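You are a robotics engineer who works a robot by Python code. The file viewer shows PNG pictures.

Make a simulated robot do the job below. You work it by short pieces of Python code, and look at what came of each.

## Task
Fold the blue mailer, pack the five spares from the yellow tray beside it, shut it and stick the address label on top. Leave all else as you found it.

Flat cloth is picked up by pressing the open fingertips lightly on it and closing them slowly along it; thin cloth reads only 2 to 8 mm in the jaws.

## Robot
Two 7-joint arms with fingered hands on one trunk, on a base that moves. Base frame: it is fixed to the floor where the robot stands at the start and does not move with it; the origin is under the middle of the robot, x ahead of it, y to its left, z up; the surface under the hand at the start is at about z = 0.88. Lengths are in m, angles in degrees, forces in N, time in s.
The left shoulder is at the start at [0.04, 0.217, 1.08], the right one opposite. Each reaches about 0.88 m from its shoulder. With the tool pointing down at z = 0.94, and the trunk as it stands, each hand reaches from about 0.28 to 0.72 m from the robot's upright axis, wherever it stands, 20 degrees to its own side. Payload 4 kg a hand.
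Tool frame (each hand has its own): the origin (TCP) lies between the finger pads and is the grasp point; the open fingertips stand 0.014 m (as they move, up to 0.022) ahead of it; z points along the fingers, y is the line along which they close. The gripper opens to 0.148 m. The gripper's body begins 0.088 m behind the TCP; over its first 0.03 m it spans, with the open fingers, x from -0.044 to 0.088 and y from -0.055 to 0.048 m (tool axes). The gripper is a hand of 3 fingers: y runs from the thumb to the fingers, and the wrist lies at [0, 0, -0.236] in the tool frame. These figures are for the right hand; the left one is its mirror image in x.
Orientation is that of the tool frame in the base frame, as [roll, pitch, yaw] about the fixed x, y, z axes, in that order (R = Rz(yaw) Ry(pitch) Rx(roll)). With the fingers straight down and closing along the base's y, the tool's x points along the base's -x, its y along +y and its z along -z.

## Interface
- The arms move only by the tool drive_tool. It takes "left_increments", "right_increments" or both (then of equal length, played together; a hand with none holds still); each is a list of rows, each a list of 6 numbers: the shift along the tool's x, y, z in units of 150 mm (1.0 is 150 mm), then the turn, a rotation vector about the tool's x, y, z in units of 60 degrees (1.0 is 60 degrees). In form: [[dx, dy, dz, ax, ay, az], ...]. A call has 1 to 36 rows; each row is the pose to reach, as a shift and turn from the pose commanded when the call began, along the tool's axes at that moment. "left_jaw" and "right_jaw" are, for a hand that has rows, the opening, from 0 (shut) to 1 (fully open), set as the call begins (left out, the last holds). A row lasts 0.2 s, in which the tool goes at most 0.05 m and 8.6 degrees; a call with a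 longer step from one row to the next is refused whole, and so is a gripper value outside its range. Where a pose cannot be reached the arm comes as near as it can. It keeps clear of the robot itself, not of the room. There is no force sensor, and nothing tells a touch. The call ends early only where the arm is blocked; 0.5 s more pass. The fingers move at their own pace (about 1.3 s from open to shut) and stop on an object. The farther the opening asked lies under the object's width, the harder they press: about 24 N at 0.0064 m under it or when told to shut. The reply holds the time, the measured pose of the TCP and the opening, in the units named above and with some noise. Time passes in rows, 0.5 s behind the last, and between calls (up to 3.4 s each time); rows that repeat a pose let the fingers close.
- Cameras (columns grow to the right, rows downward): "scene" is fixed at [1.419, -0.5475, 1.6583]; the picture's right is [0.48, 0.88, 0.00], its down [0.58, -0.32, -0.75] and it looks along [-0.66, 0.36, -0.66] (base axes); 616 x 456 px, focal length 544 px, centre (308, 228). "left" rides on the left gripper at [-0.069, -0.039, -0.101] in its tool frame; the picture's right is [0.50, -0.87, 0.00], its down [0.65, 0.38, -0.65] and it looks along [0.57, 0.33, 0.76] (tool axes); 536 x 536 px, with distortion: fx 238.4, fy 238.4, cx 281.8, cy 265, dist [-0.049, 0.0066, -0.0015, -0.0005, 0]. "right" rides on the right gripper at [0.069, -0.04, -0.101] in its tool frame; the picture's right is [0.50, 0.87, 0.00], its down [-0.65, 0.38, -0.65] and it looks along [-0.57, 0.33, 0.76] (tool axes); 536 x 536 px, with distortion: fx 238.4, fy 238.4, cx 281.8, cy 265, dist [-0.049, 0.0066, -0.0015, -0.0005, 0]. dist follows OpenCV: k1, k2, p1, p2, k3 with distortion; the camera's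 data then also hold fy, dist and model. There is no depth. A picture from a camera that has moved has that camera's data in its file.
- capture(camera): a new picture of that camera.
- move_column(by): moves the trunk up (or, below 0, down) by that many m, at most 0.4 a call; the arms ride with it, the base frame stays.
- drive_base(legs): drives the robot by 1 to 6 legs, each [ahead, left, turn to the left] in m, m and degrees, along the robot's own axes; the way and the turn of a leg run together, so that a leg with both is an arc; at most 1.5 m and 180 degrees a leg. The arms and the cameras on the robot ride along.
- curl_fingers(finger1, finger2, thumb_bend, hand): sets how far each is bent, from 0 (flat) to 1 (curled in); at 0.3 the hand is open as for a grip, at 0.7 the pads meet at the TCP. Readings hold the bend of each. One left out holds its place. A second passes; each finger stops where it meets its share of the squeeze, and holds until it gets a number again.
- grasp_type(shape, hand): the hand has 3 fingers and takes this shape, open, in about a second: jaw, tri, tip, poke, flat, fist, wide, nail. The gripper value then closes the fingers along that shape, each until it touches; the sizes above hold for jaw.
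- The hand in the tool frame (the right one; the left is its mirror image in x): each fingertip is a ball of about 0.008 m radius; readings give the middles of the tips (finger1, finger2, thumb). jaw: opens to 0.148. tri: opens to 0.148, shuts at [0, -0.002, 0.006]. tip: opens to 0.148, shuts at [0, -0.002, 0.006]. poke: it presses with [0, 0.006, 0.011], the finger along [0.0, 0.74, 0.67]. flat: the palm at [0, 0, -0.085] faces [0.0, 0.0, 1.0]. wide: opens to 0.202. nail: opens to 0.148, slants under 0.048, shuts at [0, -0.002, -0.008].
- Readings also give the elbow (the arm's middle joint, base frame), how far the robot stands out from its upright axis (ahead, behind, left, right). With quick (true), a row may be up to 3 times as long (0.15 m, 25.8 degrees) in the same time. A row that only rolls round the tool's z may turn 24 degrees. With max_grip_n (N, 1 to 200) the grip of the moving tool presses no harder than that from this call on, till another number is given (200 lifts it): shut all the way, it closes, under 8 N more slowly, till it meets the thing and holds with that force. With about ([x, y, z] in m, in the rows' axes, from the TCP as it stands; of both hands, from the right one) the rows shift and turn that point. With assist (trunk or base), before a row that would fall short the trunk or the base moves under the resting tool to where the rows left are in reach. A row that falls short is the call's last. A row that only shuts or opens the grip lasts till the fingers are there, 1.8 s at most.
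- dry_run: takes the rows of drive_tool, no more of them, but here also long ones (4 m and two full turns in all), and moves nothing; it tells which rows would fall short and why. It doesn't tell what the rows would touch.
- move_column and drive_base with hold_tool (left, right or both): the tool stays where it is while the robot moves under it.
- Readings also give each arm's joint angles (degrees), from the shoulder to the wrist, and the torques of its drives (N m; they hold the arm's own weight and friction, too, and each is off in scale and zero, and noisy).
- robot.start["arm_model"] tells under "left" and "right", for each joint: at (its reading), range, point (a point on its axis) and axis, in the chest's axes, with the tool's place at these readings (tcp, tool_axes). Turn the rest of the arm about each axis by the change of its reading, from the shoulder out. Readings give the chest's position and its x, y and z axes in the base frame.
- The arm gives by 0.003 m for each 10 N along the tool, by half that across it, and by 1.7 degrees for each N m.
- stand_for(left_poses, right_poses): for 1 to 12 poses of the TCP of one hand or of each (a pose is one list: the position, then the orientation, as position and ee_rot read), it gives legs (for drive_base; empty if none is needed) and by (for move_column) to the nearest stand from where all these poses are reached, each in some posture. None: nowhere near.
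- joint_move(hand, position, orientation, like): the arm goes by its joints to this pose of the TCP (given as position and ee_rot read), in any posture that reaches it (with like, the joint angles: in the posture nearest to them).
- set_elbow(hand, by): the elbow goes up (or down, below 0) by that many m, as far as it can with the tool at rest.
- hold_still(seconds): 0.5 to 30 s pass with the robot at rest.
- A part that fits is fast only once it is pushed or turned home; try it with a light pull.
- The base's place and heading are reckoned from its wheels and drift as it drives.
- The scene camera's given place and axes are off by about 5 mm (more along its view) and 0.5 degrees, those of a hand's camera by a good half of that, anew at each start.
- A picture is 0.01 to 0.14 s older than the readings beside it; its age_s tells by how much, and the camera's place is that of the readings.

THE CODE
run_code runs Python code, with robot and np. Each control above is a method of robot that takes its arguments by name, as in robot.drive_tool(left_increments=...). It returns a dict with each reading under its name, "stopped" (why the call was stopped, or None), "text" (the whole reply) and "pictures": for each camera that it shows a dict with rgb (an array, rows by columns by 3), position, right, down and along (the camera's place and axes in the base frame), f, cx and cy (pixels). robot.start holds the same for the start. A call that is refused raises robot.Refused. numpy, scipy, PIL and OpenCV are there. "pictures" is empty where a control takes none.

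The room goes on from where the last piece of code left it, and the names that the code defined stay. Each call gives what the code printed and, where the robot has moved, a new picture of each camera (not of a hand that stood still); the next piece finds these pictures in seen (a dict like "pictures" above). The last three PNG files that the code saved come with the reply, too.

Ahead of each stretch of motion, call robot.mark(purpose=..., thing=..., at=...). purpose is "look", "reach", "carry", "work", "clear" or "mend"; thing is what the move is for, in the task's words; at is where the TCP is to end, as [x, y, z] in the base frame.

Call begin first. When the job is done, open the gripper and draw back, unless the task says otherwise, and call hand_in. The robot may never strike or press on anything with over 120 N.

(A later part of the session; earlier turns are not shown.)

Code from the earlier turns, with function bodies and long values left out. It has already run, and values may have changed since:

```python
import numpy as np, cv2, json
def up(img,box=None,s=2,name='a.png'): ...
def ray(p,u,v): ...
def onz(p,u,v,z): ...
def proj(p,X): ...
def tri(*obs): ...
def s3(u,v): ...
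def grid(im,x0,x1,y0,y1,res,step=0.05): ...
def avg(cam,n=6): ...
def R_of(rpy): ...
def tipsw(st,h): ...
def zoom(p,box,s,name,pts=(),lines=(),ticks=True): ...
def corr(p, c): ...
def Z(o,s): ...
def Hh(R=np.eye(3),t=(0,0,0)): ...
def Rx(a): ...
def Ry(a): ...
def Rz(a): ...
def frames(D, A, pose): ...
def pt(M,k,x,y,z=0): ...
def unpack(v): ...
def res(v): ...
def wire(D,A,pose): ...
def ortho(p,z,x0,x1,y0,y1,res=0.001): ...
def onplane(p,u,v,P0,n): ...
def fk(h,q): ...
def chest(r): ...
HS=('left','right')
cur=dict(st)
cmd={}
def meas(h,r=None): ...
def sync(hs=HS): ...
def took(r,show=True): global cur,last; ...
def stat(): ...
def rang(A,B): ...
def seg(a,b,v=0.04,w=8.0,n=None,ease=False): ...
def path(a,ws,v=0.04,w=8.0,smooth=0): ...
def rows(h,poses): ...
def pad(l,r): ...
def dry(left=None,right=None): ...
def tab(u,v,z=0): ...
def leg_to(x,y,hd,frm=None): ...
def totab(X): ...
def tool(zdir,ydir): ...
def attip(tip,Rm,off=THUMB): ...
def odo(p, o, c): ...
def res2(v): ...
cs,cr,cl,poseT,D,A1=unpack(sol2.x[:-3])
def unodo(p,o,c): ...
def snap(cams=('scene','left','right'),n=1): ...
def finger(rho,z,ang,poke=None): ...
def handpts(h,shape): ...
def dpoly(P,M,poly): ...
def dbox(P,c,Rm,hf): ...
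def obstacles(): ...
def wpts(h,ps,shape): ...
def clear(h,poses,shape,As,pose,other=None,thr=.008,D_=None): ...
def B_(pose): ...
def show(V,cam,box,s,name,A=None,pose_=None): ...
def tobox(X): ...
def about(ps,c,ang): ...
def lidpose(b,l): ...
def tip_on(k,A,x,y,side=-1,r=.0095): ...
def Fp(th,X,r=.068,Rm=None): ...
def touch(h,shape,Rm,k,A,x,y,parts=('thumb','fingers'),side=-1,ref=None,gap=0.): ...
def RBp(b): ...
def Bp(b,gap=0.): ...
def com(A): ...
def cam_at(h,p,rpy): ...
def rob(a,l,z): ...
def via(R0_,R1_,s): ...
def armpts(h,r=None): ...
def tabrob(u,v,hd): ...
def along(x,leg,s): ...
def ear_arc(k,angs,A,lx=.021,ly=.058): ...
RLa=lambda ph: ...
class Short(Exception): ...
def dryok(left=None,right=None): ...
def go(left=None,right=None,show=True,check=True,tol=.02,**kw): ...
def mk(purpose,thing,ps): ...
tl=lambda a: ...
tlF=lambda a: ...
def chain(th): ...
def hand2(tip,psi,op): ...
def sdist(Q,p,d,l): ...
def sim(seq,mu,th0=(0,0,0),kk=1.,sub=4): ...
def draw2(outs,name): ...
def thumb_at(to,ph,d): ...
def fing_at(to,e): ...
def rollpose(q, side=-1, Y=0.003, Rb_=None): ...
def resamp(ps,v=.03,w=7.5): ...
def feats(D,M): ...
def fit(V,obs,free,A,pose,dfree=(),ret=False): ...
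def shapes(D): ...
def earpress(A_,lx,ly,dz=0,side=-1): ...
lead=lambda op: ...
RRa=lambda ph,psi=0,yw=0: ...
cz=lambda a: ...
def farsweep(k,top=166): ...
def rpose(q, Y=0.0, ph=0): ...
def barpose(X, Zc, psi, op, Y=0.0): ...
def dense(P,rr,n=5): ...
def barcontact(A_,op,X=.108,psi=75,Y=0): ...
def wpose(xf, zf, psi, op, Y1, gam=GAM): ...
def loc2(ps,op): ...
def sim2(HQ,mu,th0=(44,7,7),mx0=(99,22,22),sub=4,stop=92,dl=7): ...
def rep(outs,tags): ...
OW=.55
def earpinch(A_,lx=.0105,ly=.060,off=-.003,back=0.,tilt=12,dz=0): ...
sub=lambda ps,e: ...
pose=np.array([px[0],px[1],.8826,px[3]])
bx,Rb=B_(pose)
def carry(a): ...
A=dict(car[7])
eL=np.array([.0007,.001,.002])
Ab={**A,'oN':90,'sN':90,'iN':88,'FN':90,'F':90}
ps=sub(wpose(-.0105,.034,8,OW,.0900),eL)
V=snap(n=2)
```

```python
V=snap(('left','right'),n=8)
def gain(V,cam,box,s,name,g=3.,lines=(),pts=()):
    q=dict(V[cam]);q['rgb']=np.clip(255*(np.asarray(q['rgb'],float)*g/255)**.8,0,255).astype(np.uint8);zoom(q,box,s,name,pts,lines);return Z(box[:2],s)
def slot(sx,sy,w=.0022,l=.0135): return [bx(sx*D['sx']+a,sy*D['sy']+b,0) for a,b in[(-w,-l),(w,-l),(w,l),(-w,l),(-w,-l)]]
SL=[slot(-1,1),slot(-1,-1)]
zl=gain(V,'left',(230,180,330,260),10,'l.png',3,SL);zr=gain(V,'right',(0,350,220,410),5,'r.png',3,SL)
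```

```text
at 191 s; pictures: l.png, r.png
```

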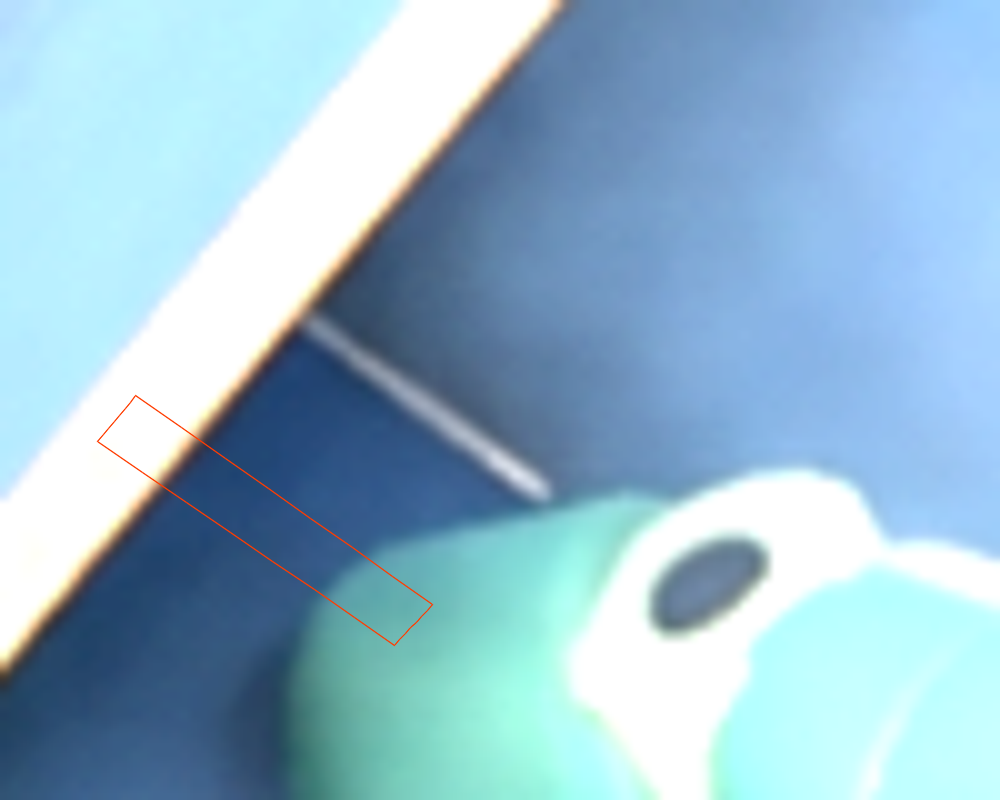

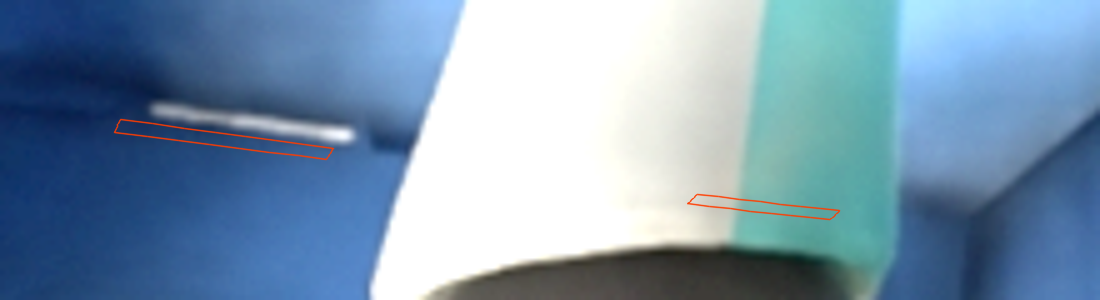

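```python
X,e=tri((V['left'],*zl(548,494)),(V['right'],*zr(353,136)));print(tobox(X).round(4),e)
for z in(0,.001,.002,.003): print(z,tobox(onz(V['left'],*zl(548,494),pose[2]+z)).round(4),tobox(onz(V['right'],*zr(353,136),pose[2]+z)).round(4))
zl=gain(V,'left',(150,260,260,350),9,'l.png',2.)
```

```text
[-0.1013  0.028   0.003 ] [0.0009267430417874237, 0.0009267430417872606]
0 [-0.102   0.0276  0.    ] [-0.109   0.0267  0.    ]
0.001 [-0.1017  0.0281  0.001 ] [-0.1068  0.0268  0.001 ]
0.002 [-0.1014  0.0285  0.002 ] [-0.1046  0.027   0.002 ]
0.003 [-0.1011  0.029   0.003 ] [-0.1023  0.0271  0.003 ]
at 191 s; pictures: l.png
```

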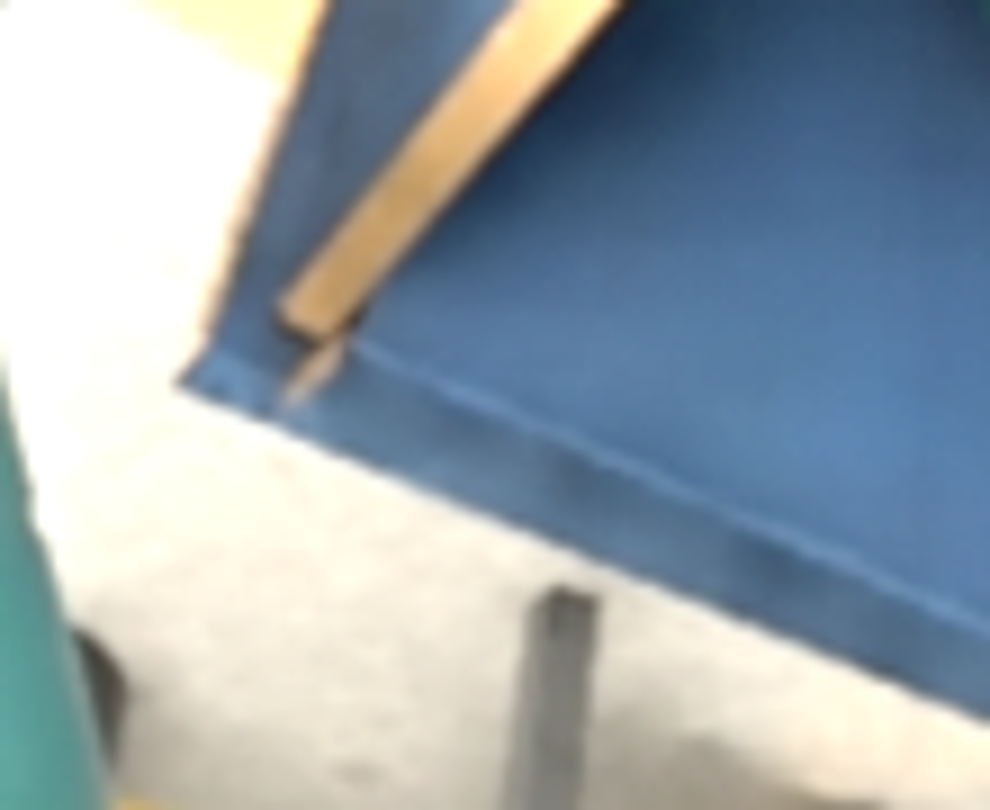

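```python
ps=sub(wpose(-.0115,.012,5,OW,.0895),eL)
mk('work','blue mailer: near inner wall pressed out against the ears',ps)
took(robot.curl_fingers(thumb_bend=.66,hand='left'),False);print(cur['left_bend'],[tobox(p).round(4) for p in tipsw(cur,'left')])
go(resamp([cmd['left'],ps],.008),tol=.025,show=False);print(cur['left_bend'],[tobox(p).round(4) for p in tipsw(cur,'left')],(meas('left')[0]-cmd['left'][0]).round(4))
for i in range(3):
    took(robot.curl_fingers(thumb_bend=.92,hand='left'),False);T=[tobox(p).round(4) for p in tipsw(cur,'left')];print(cur['time_s'],cur['left_bend'],T,(meas('left')[0]-cmd['left'][0]).round(4),[l for l in last['text'].split('\n') if l.split(':')[0] not in last])
    if cur['left_bend'][2]>.82: break
V=snap(('left','right'),n=4)
zl=gain(V,'left',(150,160,400,360),4,'l.png',2.5,SL);zr=gain(V,'right',(0,330,220,430),5,'r.png',3,SL)
```

```text
[0.49, 0.5, 0.61] [array([-0.1157,  0.0856,  0.0334]), array([-0.1331,  0.0109,  0.0337]), array([-0.0705,  0.032 ,  0.0385])]
[0.49, 0.52, 0.6] [array([-0.1224,  0.0856,  0.0124]), array([-0.1326,  0.0171,  0.013 ]), array([-0.0684,  0.0331,  0.0138])] [0.0001 0.002  0.0022]
193.8 [0.49, 0.52, 0.65] [array([-0.1222,  0.0857,  0.0121]), array([-0.1321,  0.0178,  0.0132]), array([-0.0776,  0.036 ,  0.0128])] [0.0002 0.0021 0.0018] []
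194.8 [0.49, 0.52, 0.68] [array([-0.1238,  0.0867,  0.013 ]), array([-0.1309,  0.0179,  0.0137]), array([-0.0894,  0.0407,  0.0153])] [0.0015 0.0023 0.0022] []
195.7 [0.48, 0.53, 0.8] [array([-0.1253,  0.0865,  0.0112]), array([-0.13  ,  0.0188,  0.0126]), array([-0.0996,  0.0438,  0.0206])] [0.0014 0.0021 0.0017] []
at 196 s; pictures: scene, left, l.png, r.png
```

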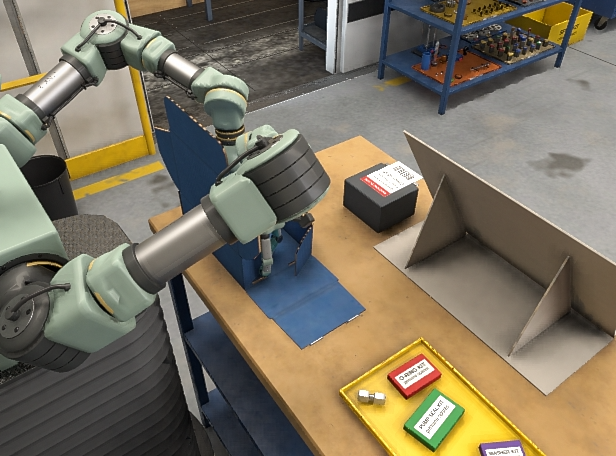

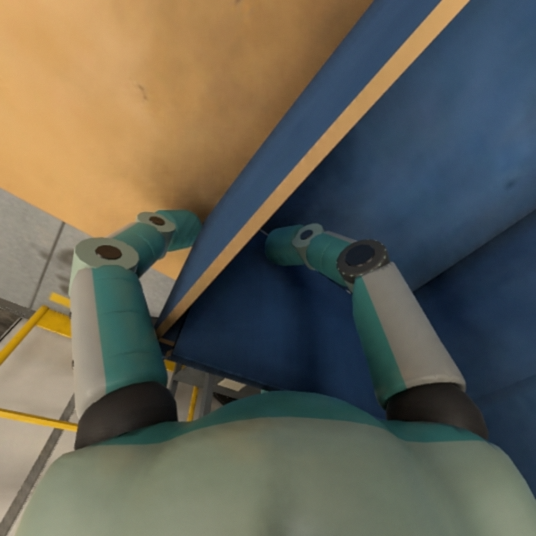

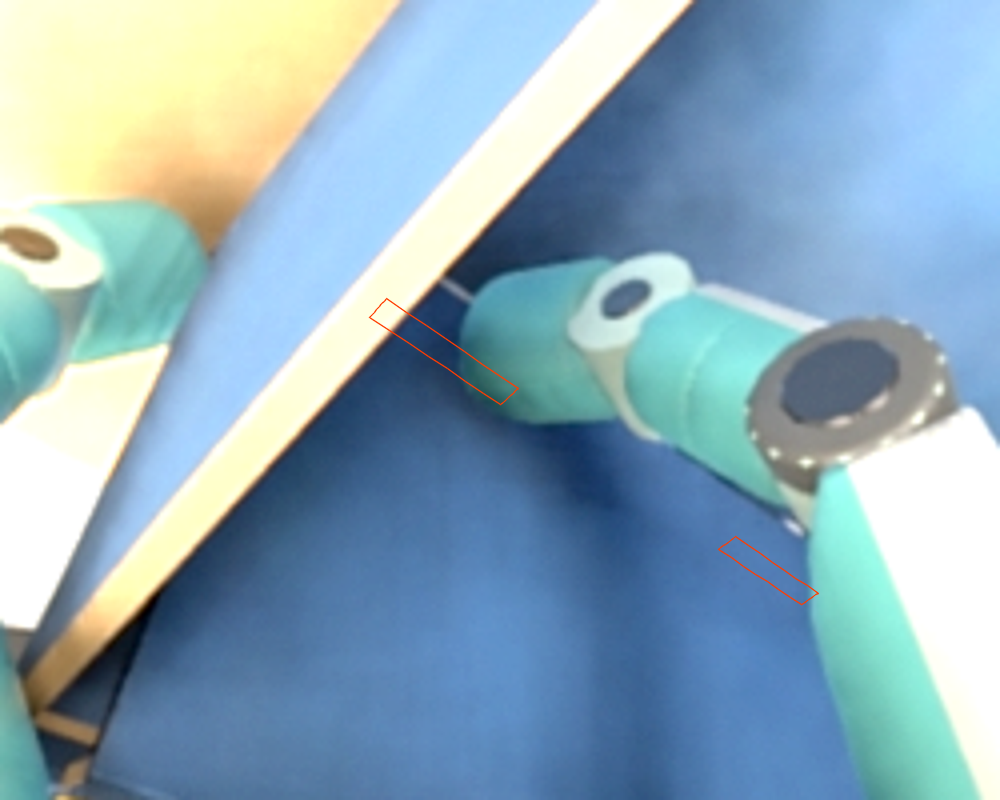

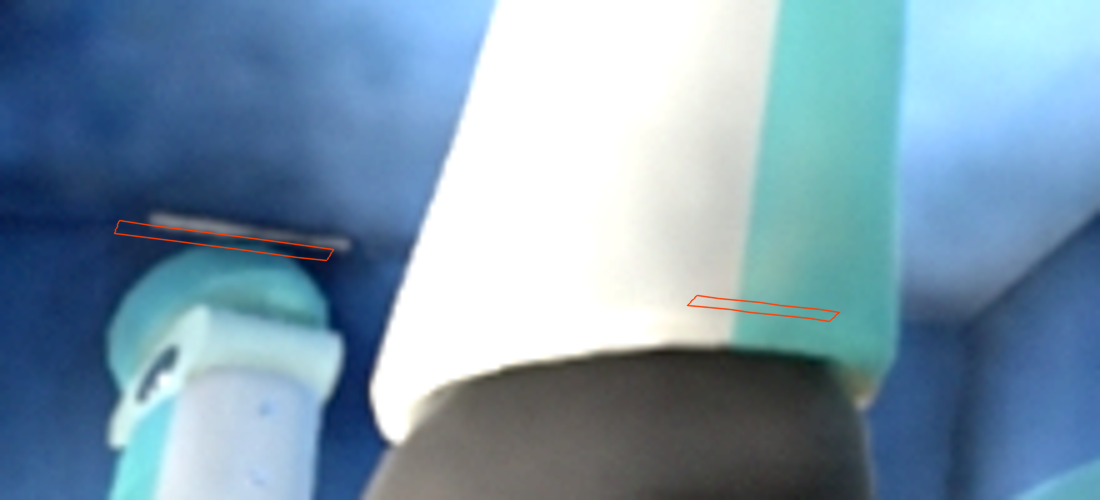

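```python
took(robot.curl_fingers(thumb_bend=.95,hand='left'),False);T=[tobox(p).round(4) for p in tipsw(cur,'left')];print(cur['time_s'],cur['left_bend'],T,(meas('left')[0]-cmd['left'][0]).round(4),[l for l in last['text'].split('\n') if l.split(':')[0] not in last])
ps=(cmd['left'][0]+Rb@[-.004,0,.001],cmd['left'][1])
go([ps],check=False,tol=.025);print(cur['left_bend'],[tobox(p).round(4) for p in tipsw(cur,'left')])
V=snap(('left','right'),n=4)
zl=gain(V,'left',(150,160,400,360),4,'l.png',2.5,SL);zr=gain(V,'right',(0,330,220,430),5,'r.png',3,SL)
```

```text
196.7 [0.48, 0.53, 0.89] [array([-0.1276,  0.0855,  0.012 ]), array([-0.1328,  0.0183,  0.012 ]), array([-0.1128,  0.0469,  0.0276])] [0.0007 0.0012 0.0011] []
left [ 0.5334 -0.2396  0.9014] [-175.3, -0.4, -99.9] err mm [ 3.3  1.8 -0.3] deg [-0.3  0.5  0.7] gap 0.0249 bend [0.52, 0.53, 0.87] 
   q [112.2, 22.0, -112.5, 97.6, -91.8, 84.3, -65.0] tau [17.44, 2.51, 3.98, -1.74, -0.1, 0.68, 0.34] elb [0.2941, -0.3959, 1.2044]
right [ 0.7277 -0.2802  0.8931] [169.0, -4.7, 20.3] err mm [-4.8  0.  11.3] deg [0.2 0.  0.2] gap 0.0216 bend [0.67, 0.76, 0.64] 
   q [121.4, 19.7, -126.3, 107.0, -82.2, 83.6, 32.7] tau [5.54, -1.6, 1.04, 0.47, 0.0, -1.96, -0.03] elb [0.9341, -0.3139, 1.2531]
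t 197.4 chest [0.6719, -0.7075, 1.0811]
[0.52, 0.53, 0.87] [array([-0.1314,  0.077 ,  0.0125]), array([-0.1316,  0.0189,  0.0118]), array([-0.112 ,  0.047 ,  0.0256])]
at 197 s; pictures: scene, left, l.png, r.png
```

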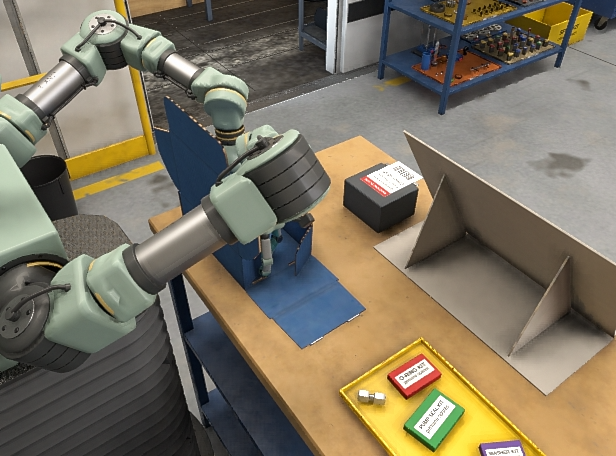

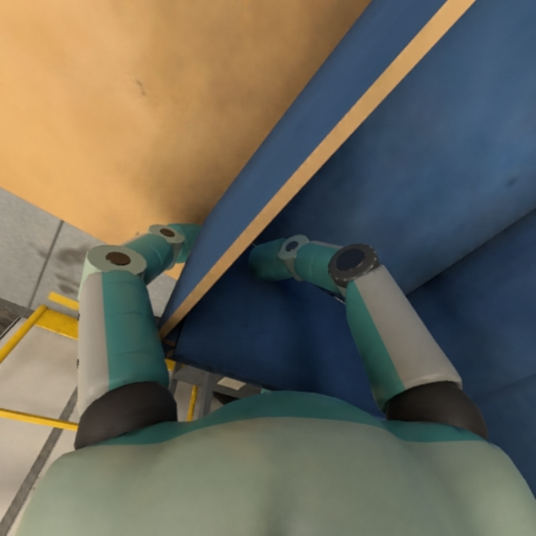

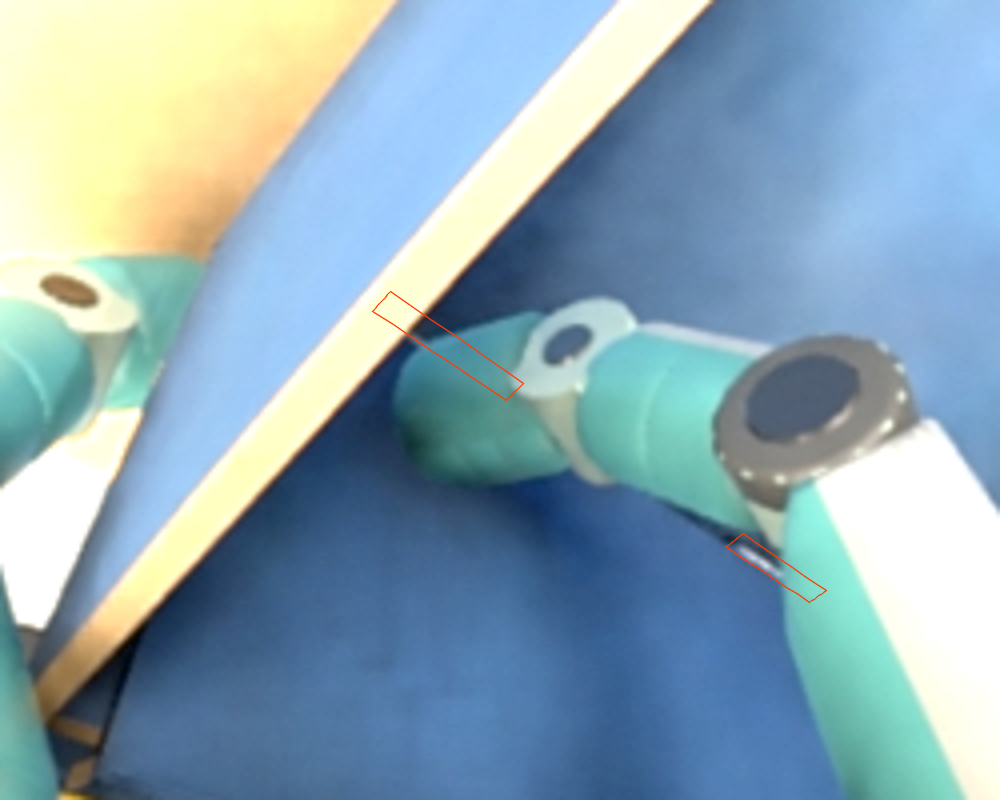

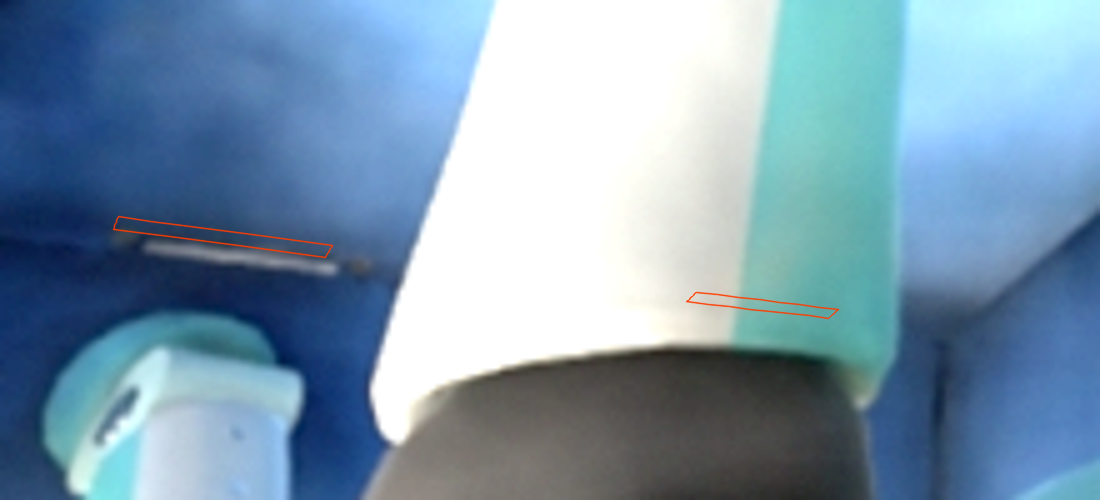

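```python
import inspect
print(A, pose)
print(cmd)
stat()
```

```text
{'B': 92, 'L': -2, 'F': np.float64(71.9194686404331), 'FN': np.float64(74.49169051196642), 'FF': np.float64(62.51301650473458), 'BF': np.float64(112.0), 'BN': 90, 'oN': 38, 'sN': 5, 'iN': 5, 'ry': 0, 'rx': 0} [ 0.6395 -0.2681  0.8826  7.8157]
{'left': (array([ 0.5301, -0.2414,  0.9017]), array([[-0.1596, -0.9834,  0.086 ],
       [-0.9872,  0.159 , -0.0139],
       [-0.    , -0.0872, -0.9962]])), 'right': (array([ 0.7325, -0.2802,  0.8818]), array([[ 0.9333,  0.3293,  0.1429],
       [ 0.3497, -0.924 , -0.1548],
       [ 0.0811,  0.1945, -0.9775]]))}
left [ 0.5334 -0.2396  0.9014] [-175.3, -0.4, -99.9] err mm [ 3.3  1.8 -0.3] deg [-0.3  0.5  0.7] gap 0.0249 bend [0.52, 0.53, 0.87] 
   q [112.2, 22.0, -112.5, 97.6, -91.8, 84.3, -65.0] tau [17.44, 2.51, 3.98, -1.74, -0.1, 0.68, 0.34] elb [0.2941, -0.3959, 1.2044]
right [ 0.7277 -0.2802  0.8931] [169.0, -4.7, 20.3] err mm [-4.8  0.  11.3] deg [0.2 0.  0.2] gap 0.0216 bend [0.67, 0.76, 0.64] 
   q [121.4, 19.7, -126.3, 107.0, -82.2, 83.6, 32.7] tau [5.54, -1.6, 1.04, 0.47, 0.0, -1.96, -0.03] elb [0.9341, -0.3139, 1.2531]
t 197.4 chest [0.6719, -0.7075, 1.0811]
at 197 s; pictures: none, as the robot has not moved
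```

```python
V=snap(n=3)
A.update(F=90,B=92,FN=90,BN=90,oN=90,sN=90,iN=90,FF=62,BF=112)
from PIL import Image
for c in V: print(c,V[c]['position'])
show(V,'scene',(0,0,616,456),2,'s.png')
gain(V,'left',(0,0,536,536),2,'l.png',g=1.5)
gain(V,'right',(0,0,536,536),2,'r.png',g=1.5)
```

```text
scene [ 1.4244 -0.5598  1.6545]
left [ 0.5749 -0.1796  1.0079]
right [ 0.7636 -0.2082  0.9904]
at 197 s; pictures: s.png, l.png, r.png
```

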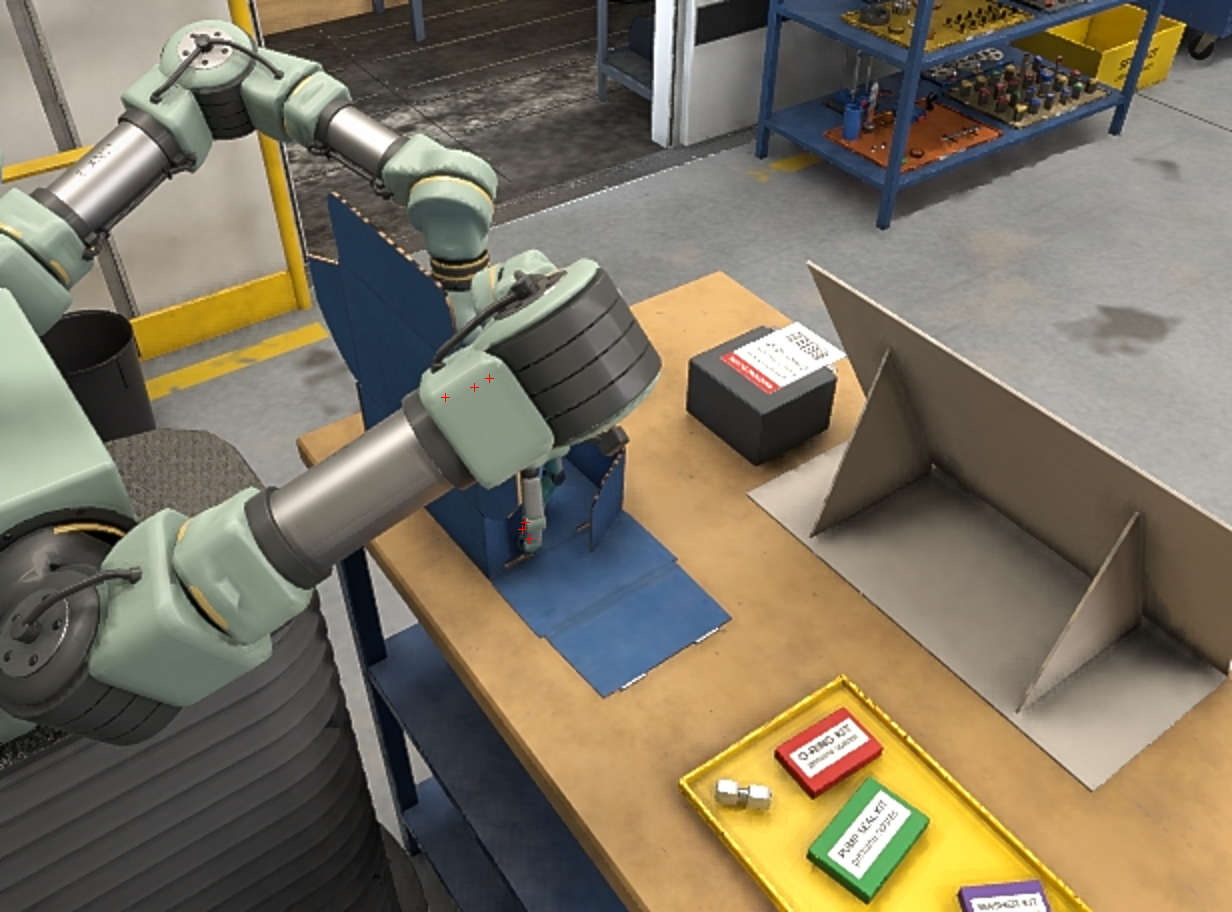

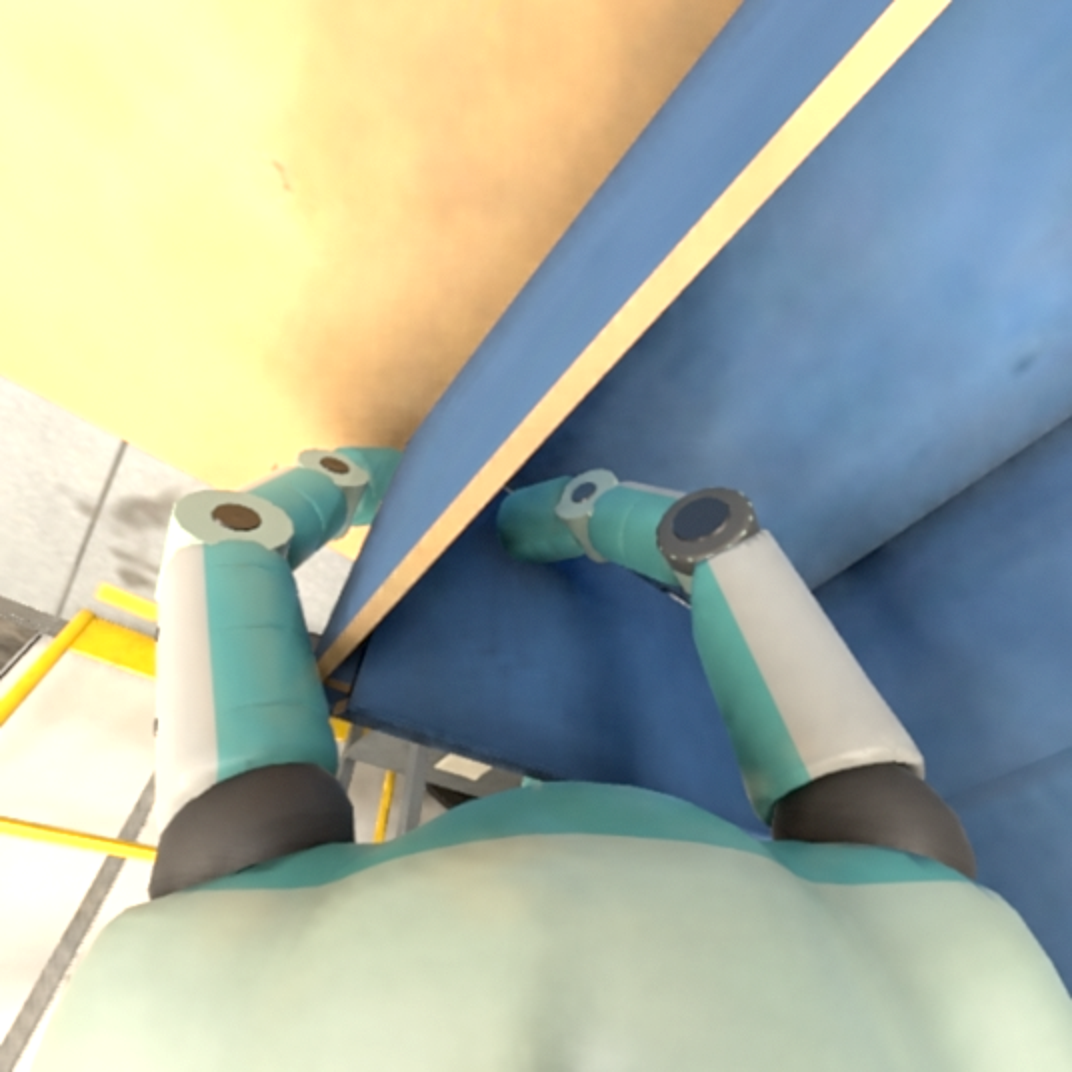

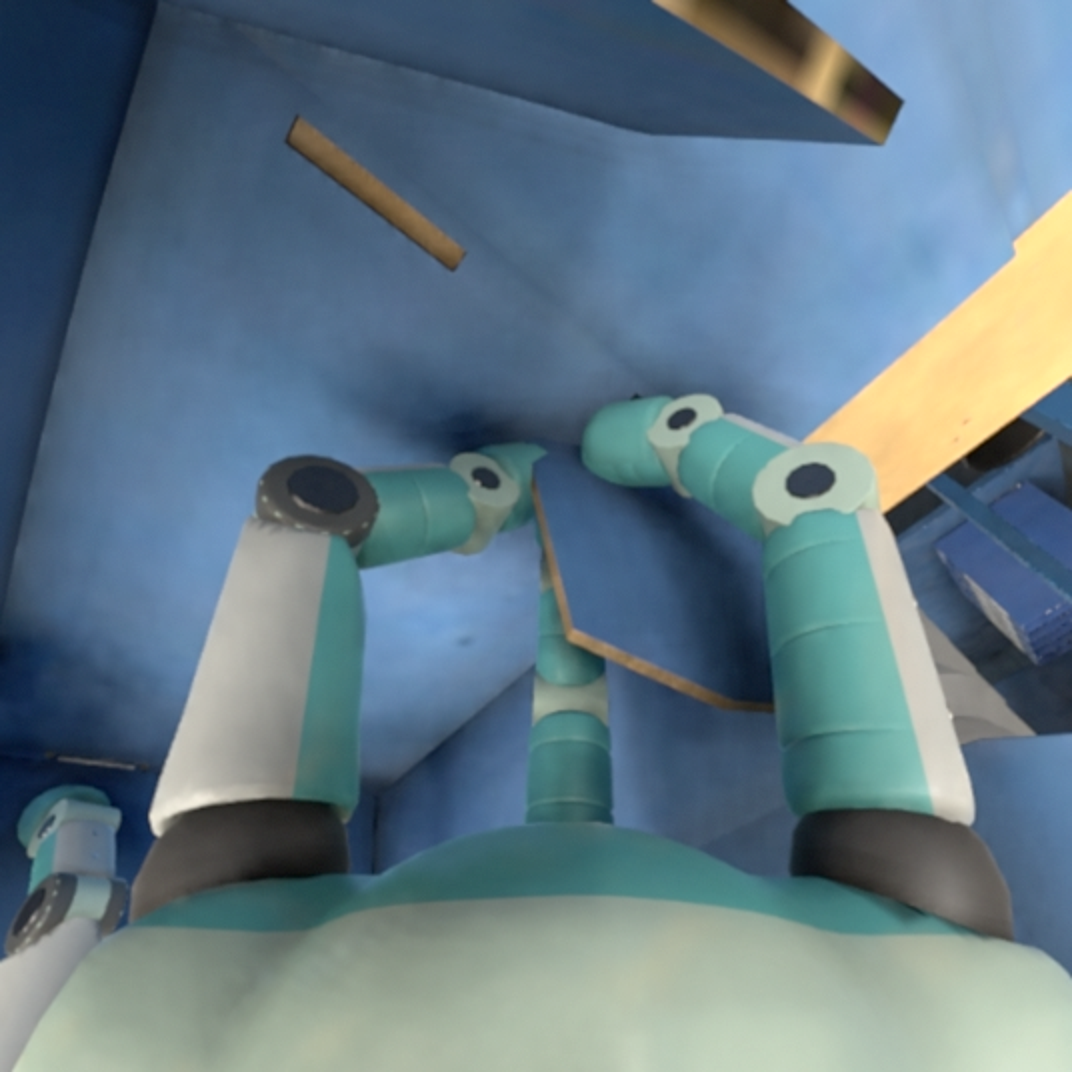

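```python
gain(V,'right',(0,340,200,480),6,'r.png',g=3.)
gain(V,'left',(130,200,380,400),4,'l.png',g=2.5)
for h in HS: print(h,np.array([tobox(t) for t in tipsw(cur,h)]).round(4))
print(cur.keys())
```

```text
left [[-0.1314  0.077   0.0125]
 [-0.1316  0.0189  0.0118]
 [-0.112   0.047   0.0256]]
right [[ 0.1042 -0.024   0.0098]
 [ 0.0896 -0.0221  0.0104]
 [ 0.0835 -0.0151  0.01  ]]
dict_keys(['stopped', 'text', 'time_s', 'left_position', 'left_ee_rot', 'left_finger_gap', 'left_shape', 'left_bend', 'left_fingertips', 'left_joint angles', 'left_joint torques', 'left_elbow', 'right_position', 'right_ee_rot', 'right_finger_gap', 'right_shape', 'right_bend', 'right_fingertips', 'right_joint angles', 'right_joint torques', 'right_elbow', 'trunk travel left (down, up)', 'robot x, y, heading', 'stands out', 'chest position', 'chest axes', 'pictures', 'arm_model', "left joints allow a turn about the tool's z of", "right joints allow a turn about the tool's z of", 'cut short', 'left hand out of reach, approached as far as the arm can'])
at 197 s; pictures: r.png, l.png
```

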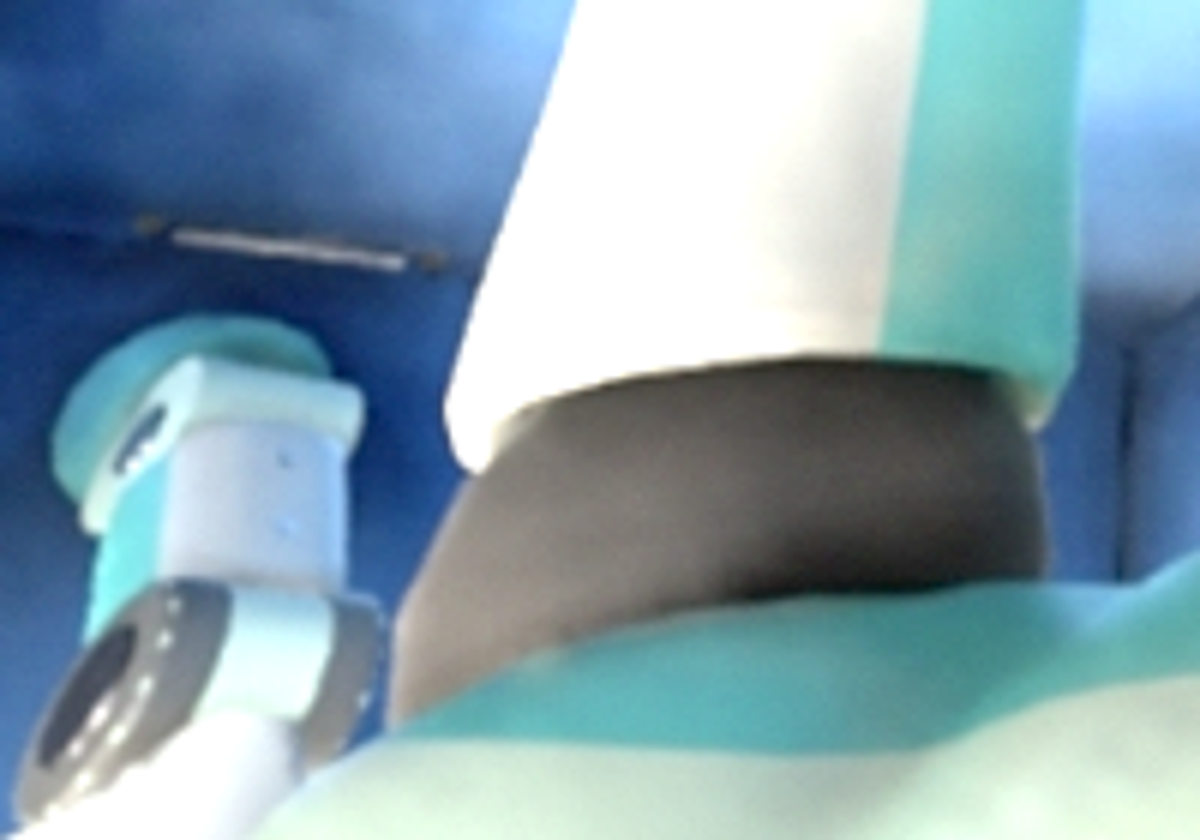

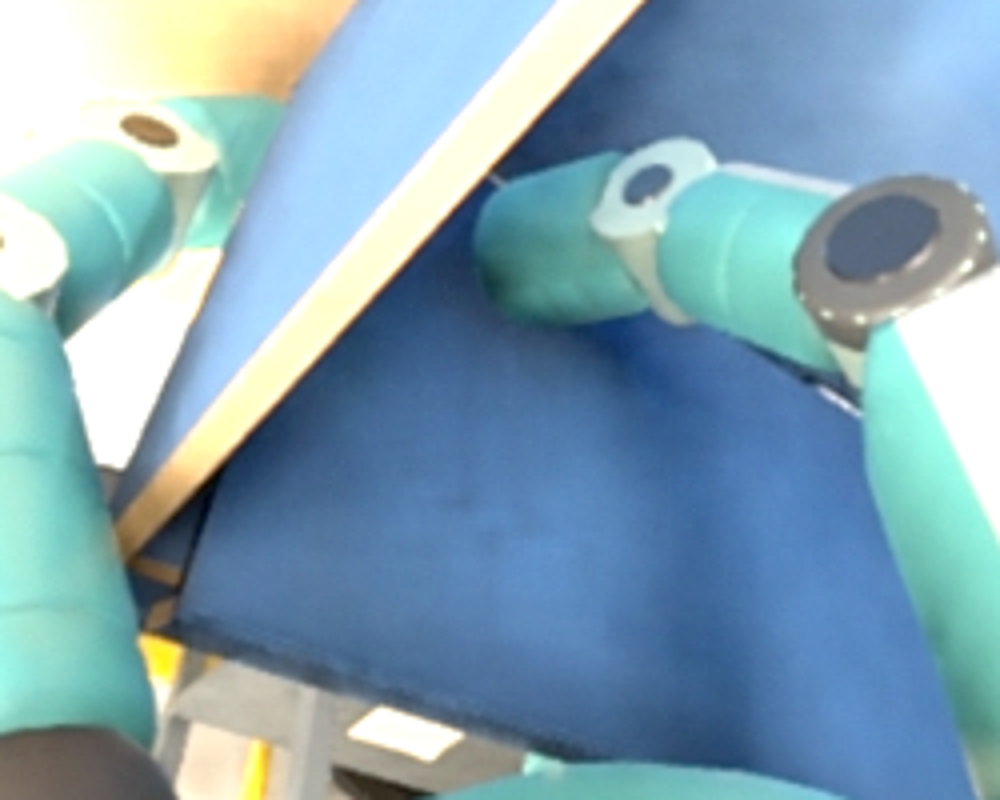

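```python
p0=cmd['left']; p1=(p0[0]+[0,0,-.008],p0[1])
mk('work','blue mailer: press the near inner wall down into its slots',p1)
r=go(left=seg(p0,p1,v=.003))
print(r['text'])
V=snap(('left','right'),n=3)
gain(V,'right',(0,340,200,480),6,'r.png',g=3.)
gain(V,'left',(130,200,380,400),4,'l.png',g=2.5)
for h in HS: print(h,np.array([tobox(t) for t in tipsw(cur,h)]).round(4))
```

```text
left [ 0.5331 -0.2403  0.9001] [-175.5, -0.2, -99.9] err mm [3.  1.1 6.4] deg [-0.5  0.3  0.7] gap 0.0257 bend [0.52, 0.54, 0.86] 
   q [112.1, 21.9, -112.6, 97.8, -92.1, 84.0, -64.7] tau [11.46, 2.19, 0.34, -0.65, -0.02, 0.87, 0.29] elb [0.2951, -0.3979, 1.2001]
right [ 0.7277 -0.2803  0.8931] [169.1, -4.7, 20.4] err mm [-4.8 -0.1 11.3] deg [0.3 0.  0.1] gap 0.0216 bend [0.67, 0.76, 0.64] 
   q [121.3, 19.7, -126.3, 106.9, -82.3, 83.6, 32.6] tau [5.62, -1.75, 0.78, 0.73, 0.09, -1.67, -0.05] elb [0.9337, -0.3171, 1.2502]
t 198.3 chest [0.6727, -0.7098, 1.0816]
time_s: 198.3
left_position: [0.5331, -0.2403, 0.9001]
left_ee_rot: [-175.5, -0.2, -99.9]
left_finger_gap: 0.0257
left_shape: fingers
left_bend: [0.52, 0.54, 0.86]
left_fingertips: [[-0.0248, 0.0395, 0.0046], [0.0314, 0.0222, 0.0043], [0.0003, 0.0098, -0.0081]]
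left_joint angles: [112.1, 21.9, -112.6, 97.8, -92.1, 84.0, -64.7]
left_joint torques: [11.46, 2.19, 0.34, -0.65, -0.02, 0.87, 0.29]
left_elbow: [0.2951, -0.3979, 1.2001]
right_position: [0.7277, -0.2803, 0.8931]
right_ee_rot: [169.1, -4.7, 20.4]
right_finger_gap: 0.0216
right_shape: jaw
right_bend: [0.67, 0.76, 0.64]
right_fingertips: [[0.0179, 0.0035, 0.0029], [0.0042, -0.0011, 0.0002], [-0.0003, -0.0091, -0.0013]]
right_joint angles: [121.3, 19.7, -126.3, 106.9, -82.3, 83.6, 32.6]
right_joint torques: [5.62, -1.75, 0.78, 0.73, 0.09, -1.67, -0.05]
right_elbow: [0.9337, -0.3171, 1.2502]
left joints allow a turn about the tool's z of: [100.0, -240.0]
trunk travel left (down, up): [-0.255, 0.251]
robot x, y, heading: [0.6735, -0.7127, 98.6]
stands out: [0.568, 0.276, 0.398, 0.39]
chest position: [0.6727, -0.7098, 1.0816]
chest axes: [[-0.1503, 0.9886, -0.0019], [-0.9886, -0.1503, 0.0007], [0.0004, 0.002, 1.0]]
left [[-0.1313  0.0775  0.0097]
 [-0.132   0.0187  0.0116]
 [-0.1116  0.0449  0.0248]]
right [[ 0.1042 -0.0241  0.0098]
 [ 0.0896 -0.0222  0.0104]
 [ 0.0834 -0.0152  0.01  ]]
at 198 s; pictures: scene, r.png, l.png
```

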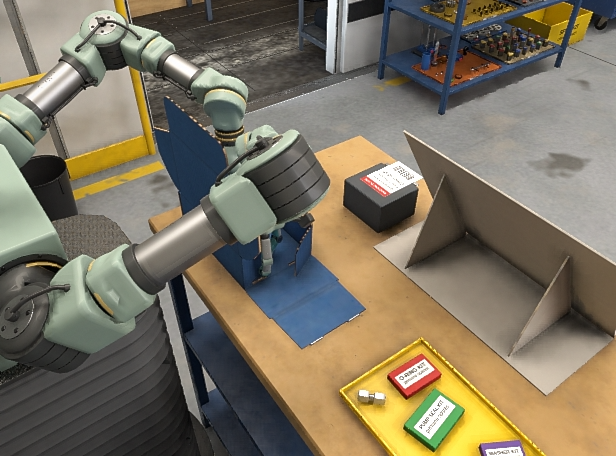

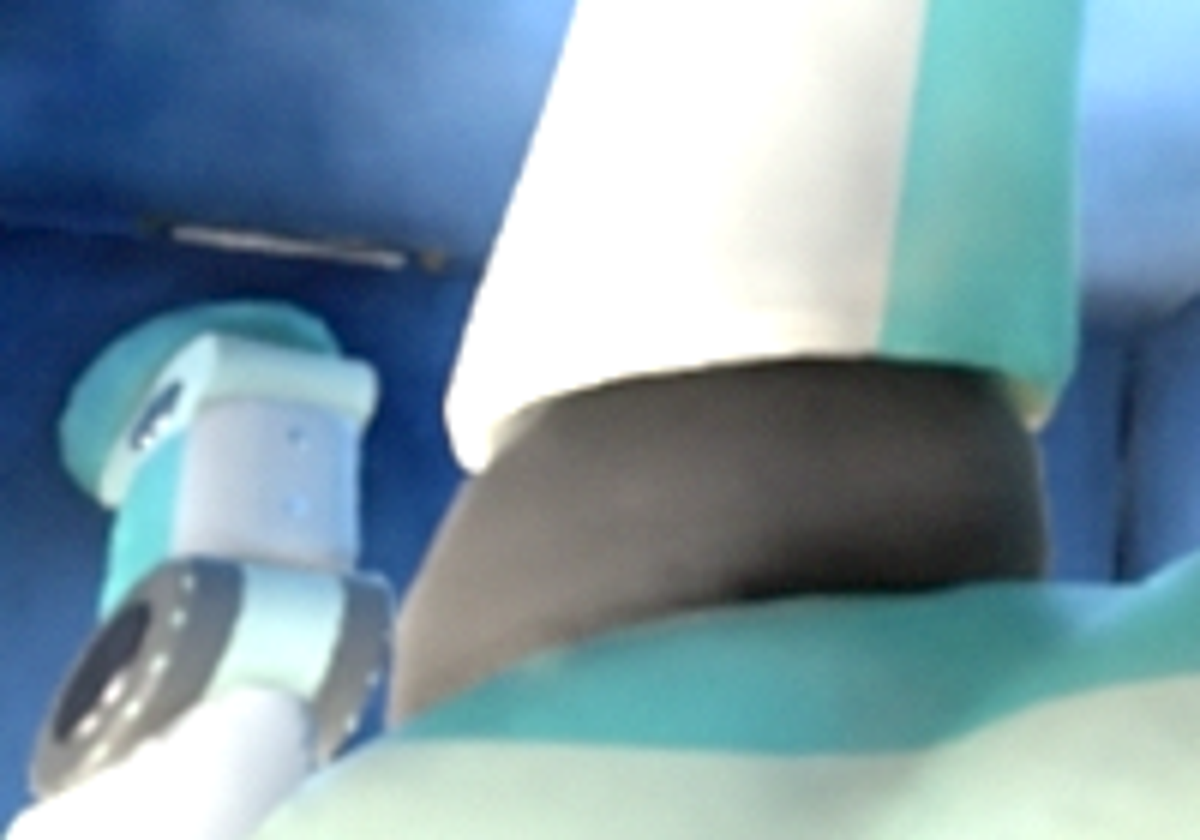

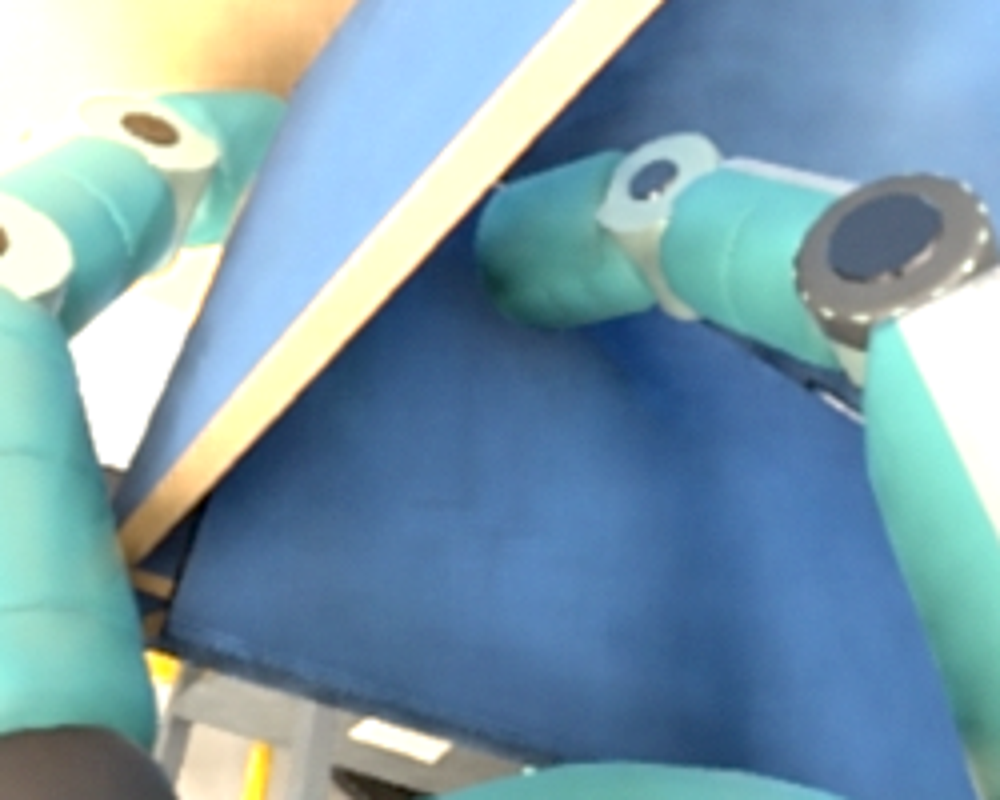

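```python
p2=(p0[0]+[0,0,-.015],p0[1]); p3=(p0[0]+[0,0,-.004],p0[1])
mk('work','blue mailer: press the near inner wall down into its slots',p2)
r=go(left=seg(cmd['left'],p2,v=.004))
V1=snap(('left','right'),n=3)
gain(V1,'right',(0,340,200,480),6,'r1.png',g=3.)
mk('clear','blue mailer: let go of the near inner wall',p3)
r=go(left=seg(cmd['left'],p3,v=.006),show=False)
took(robot.curl_fingers(thumb_bend=.74,hand='left'))
V=snap(('left','right'),n=3)
gain(V,'right',(0,340,200,480),6,'r.png',g=3.)
gain(V,'left',(130,200,380,400),4,'l.png',g=2.5)
for h in HS: print(h,np.array([tobox(t) for t in tipsw(cur,h)]).round(4))
```

```text
left [ 0.5338 -0.2398  0.8971] [-175.7, -0.1, -99.7] err mm [ 3.7  1.6 10.4] deg [-0.7  0.1  0.5] gap 0.0255 bend [0.52, 0.54, 0.85] 
   q [111.7, 21.7, -112.8, 97.6, -92.4, 83.8, -64.4] tau [8.44, 3.08, -1.35, -0.58, -0.39, 0.69, 0.25] elb [0.2946, -0.3963, 1.1991]
right [ 0.7278 -0.2804  0.8931] [169.1, -4.7, 20.4] err mm [-4.7 -0.2 11.3] deg [0.3 0.  0.1] gap 0.0216 bend [0.67, 0.76, 0.64] 
   q [121.3, 19.7, -126.3, 106.8, -82.3, 83.6, 32.5] tau [5.82, -1.71, 0.63, 0.76, 0.17, -1.49, -0.06] elb [0.9337, -0.3171, 1.2502]
t 199.2 chest [0.6738, -0.7097, 1.0817]
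left [ 0.529  -0.2408  0.8975] [-175.2, -0.4, -99.5] err mm [-1.1  0.6 -0.2] deg [-0.2  0.4  0.3] gap 0.036 bend [0.52, 0.56, 0.7] 
   q [111.8, 22.4, -112.7, 98.1, -92.2, 84.0, -64.5] tau [17.39, -0.7, 7.42, -2.38, 0.23, -0.89, 0.04] elb [0.2956, -0.3975, 1.2012]
right [ 0.7276 -0.2802  0.893 ] [169.0, -5.0, 20.4] err mm [-4.9  0.  11.2] deg [0.2 0.3 0.2] gap 0.0216 bend [0.67, 0.76, 0.64] 
   q [121.4, 19.8, -126.3, 107.0, -82.3, 83.7, 32.7] tau [5.76, -2.45, 2.12, 0.23, 0.24, -2.65, 0.0] elb [0.9338, -0.3166, 1.2518]
t 200.9 chest [0.671, -0.7096, 1.0828]
left [[-0.1369  0.0754  0.0075]
 [-0.1322  0.0204  0.0097]
 [-0.0997  0.04    0.0102]]
right [[ 0.1041 -0.0239  0.0098]
 [ 0.0895 -0.022   0.0104]
 [ 0.0834 -0.0151  0.0099]]
at 201 s; pictures: scene, left, r1.png, r.png, l.png
```

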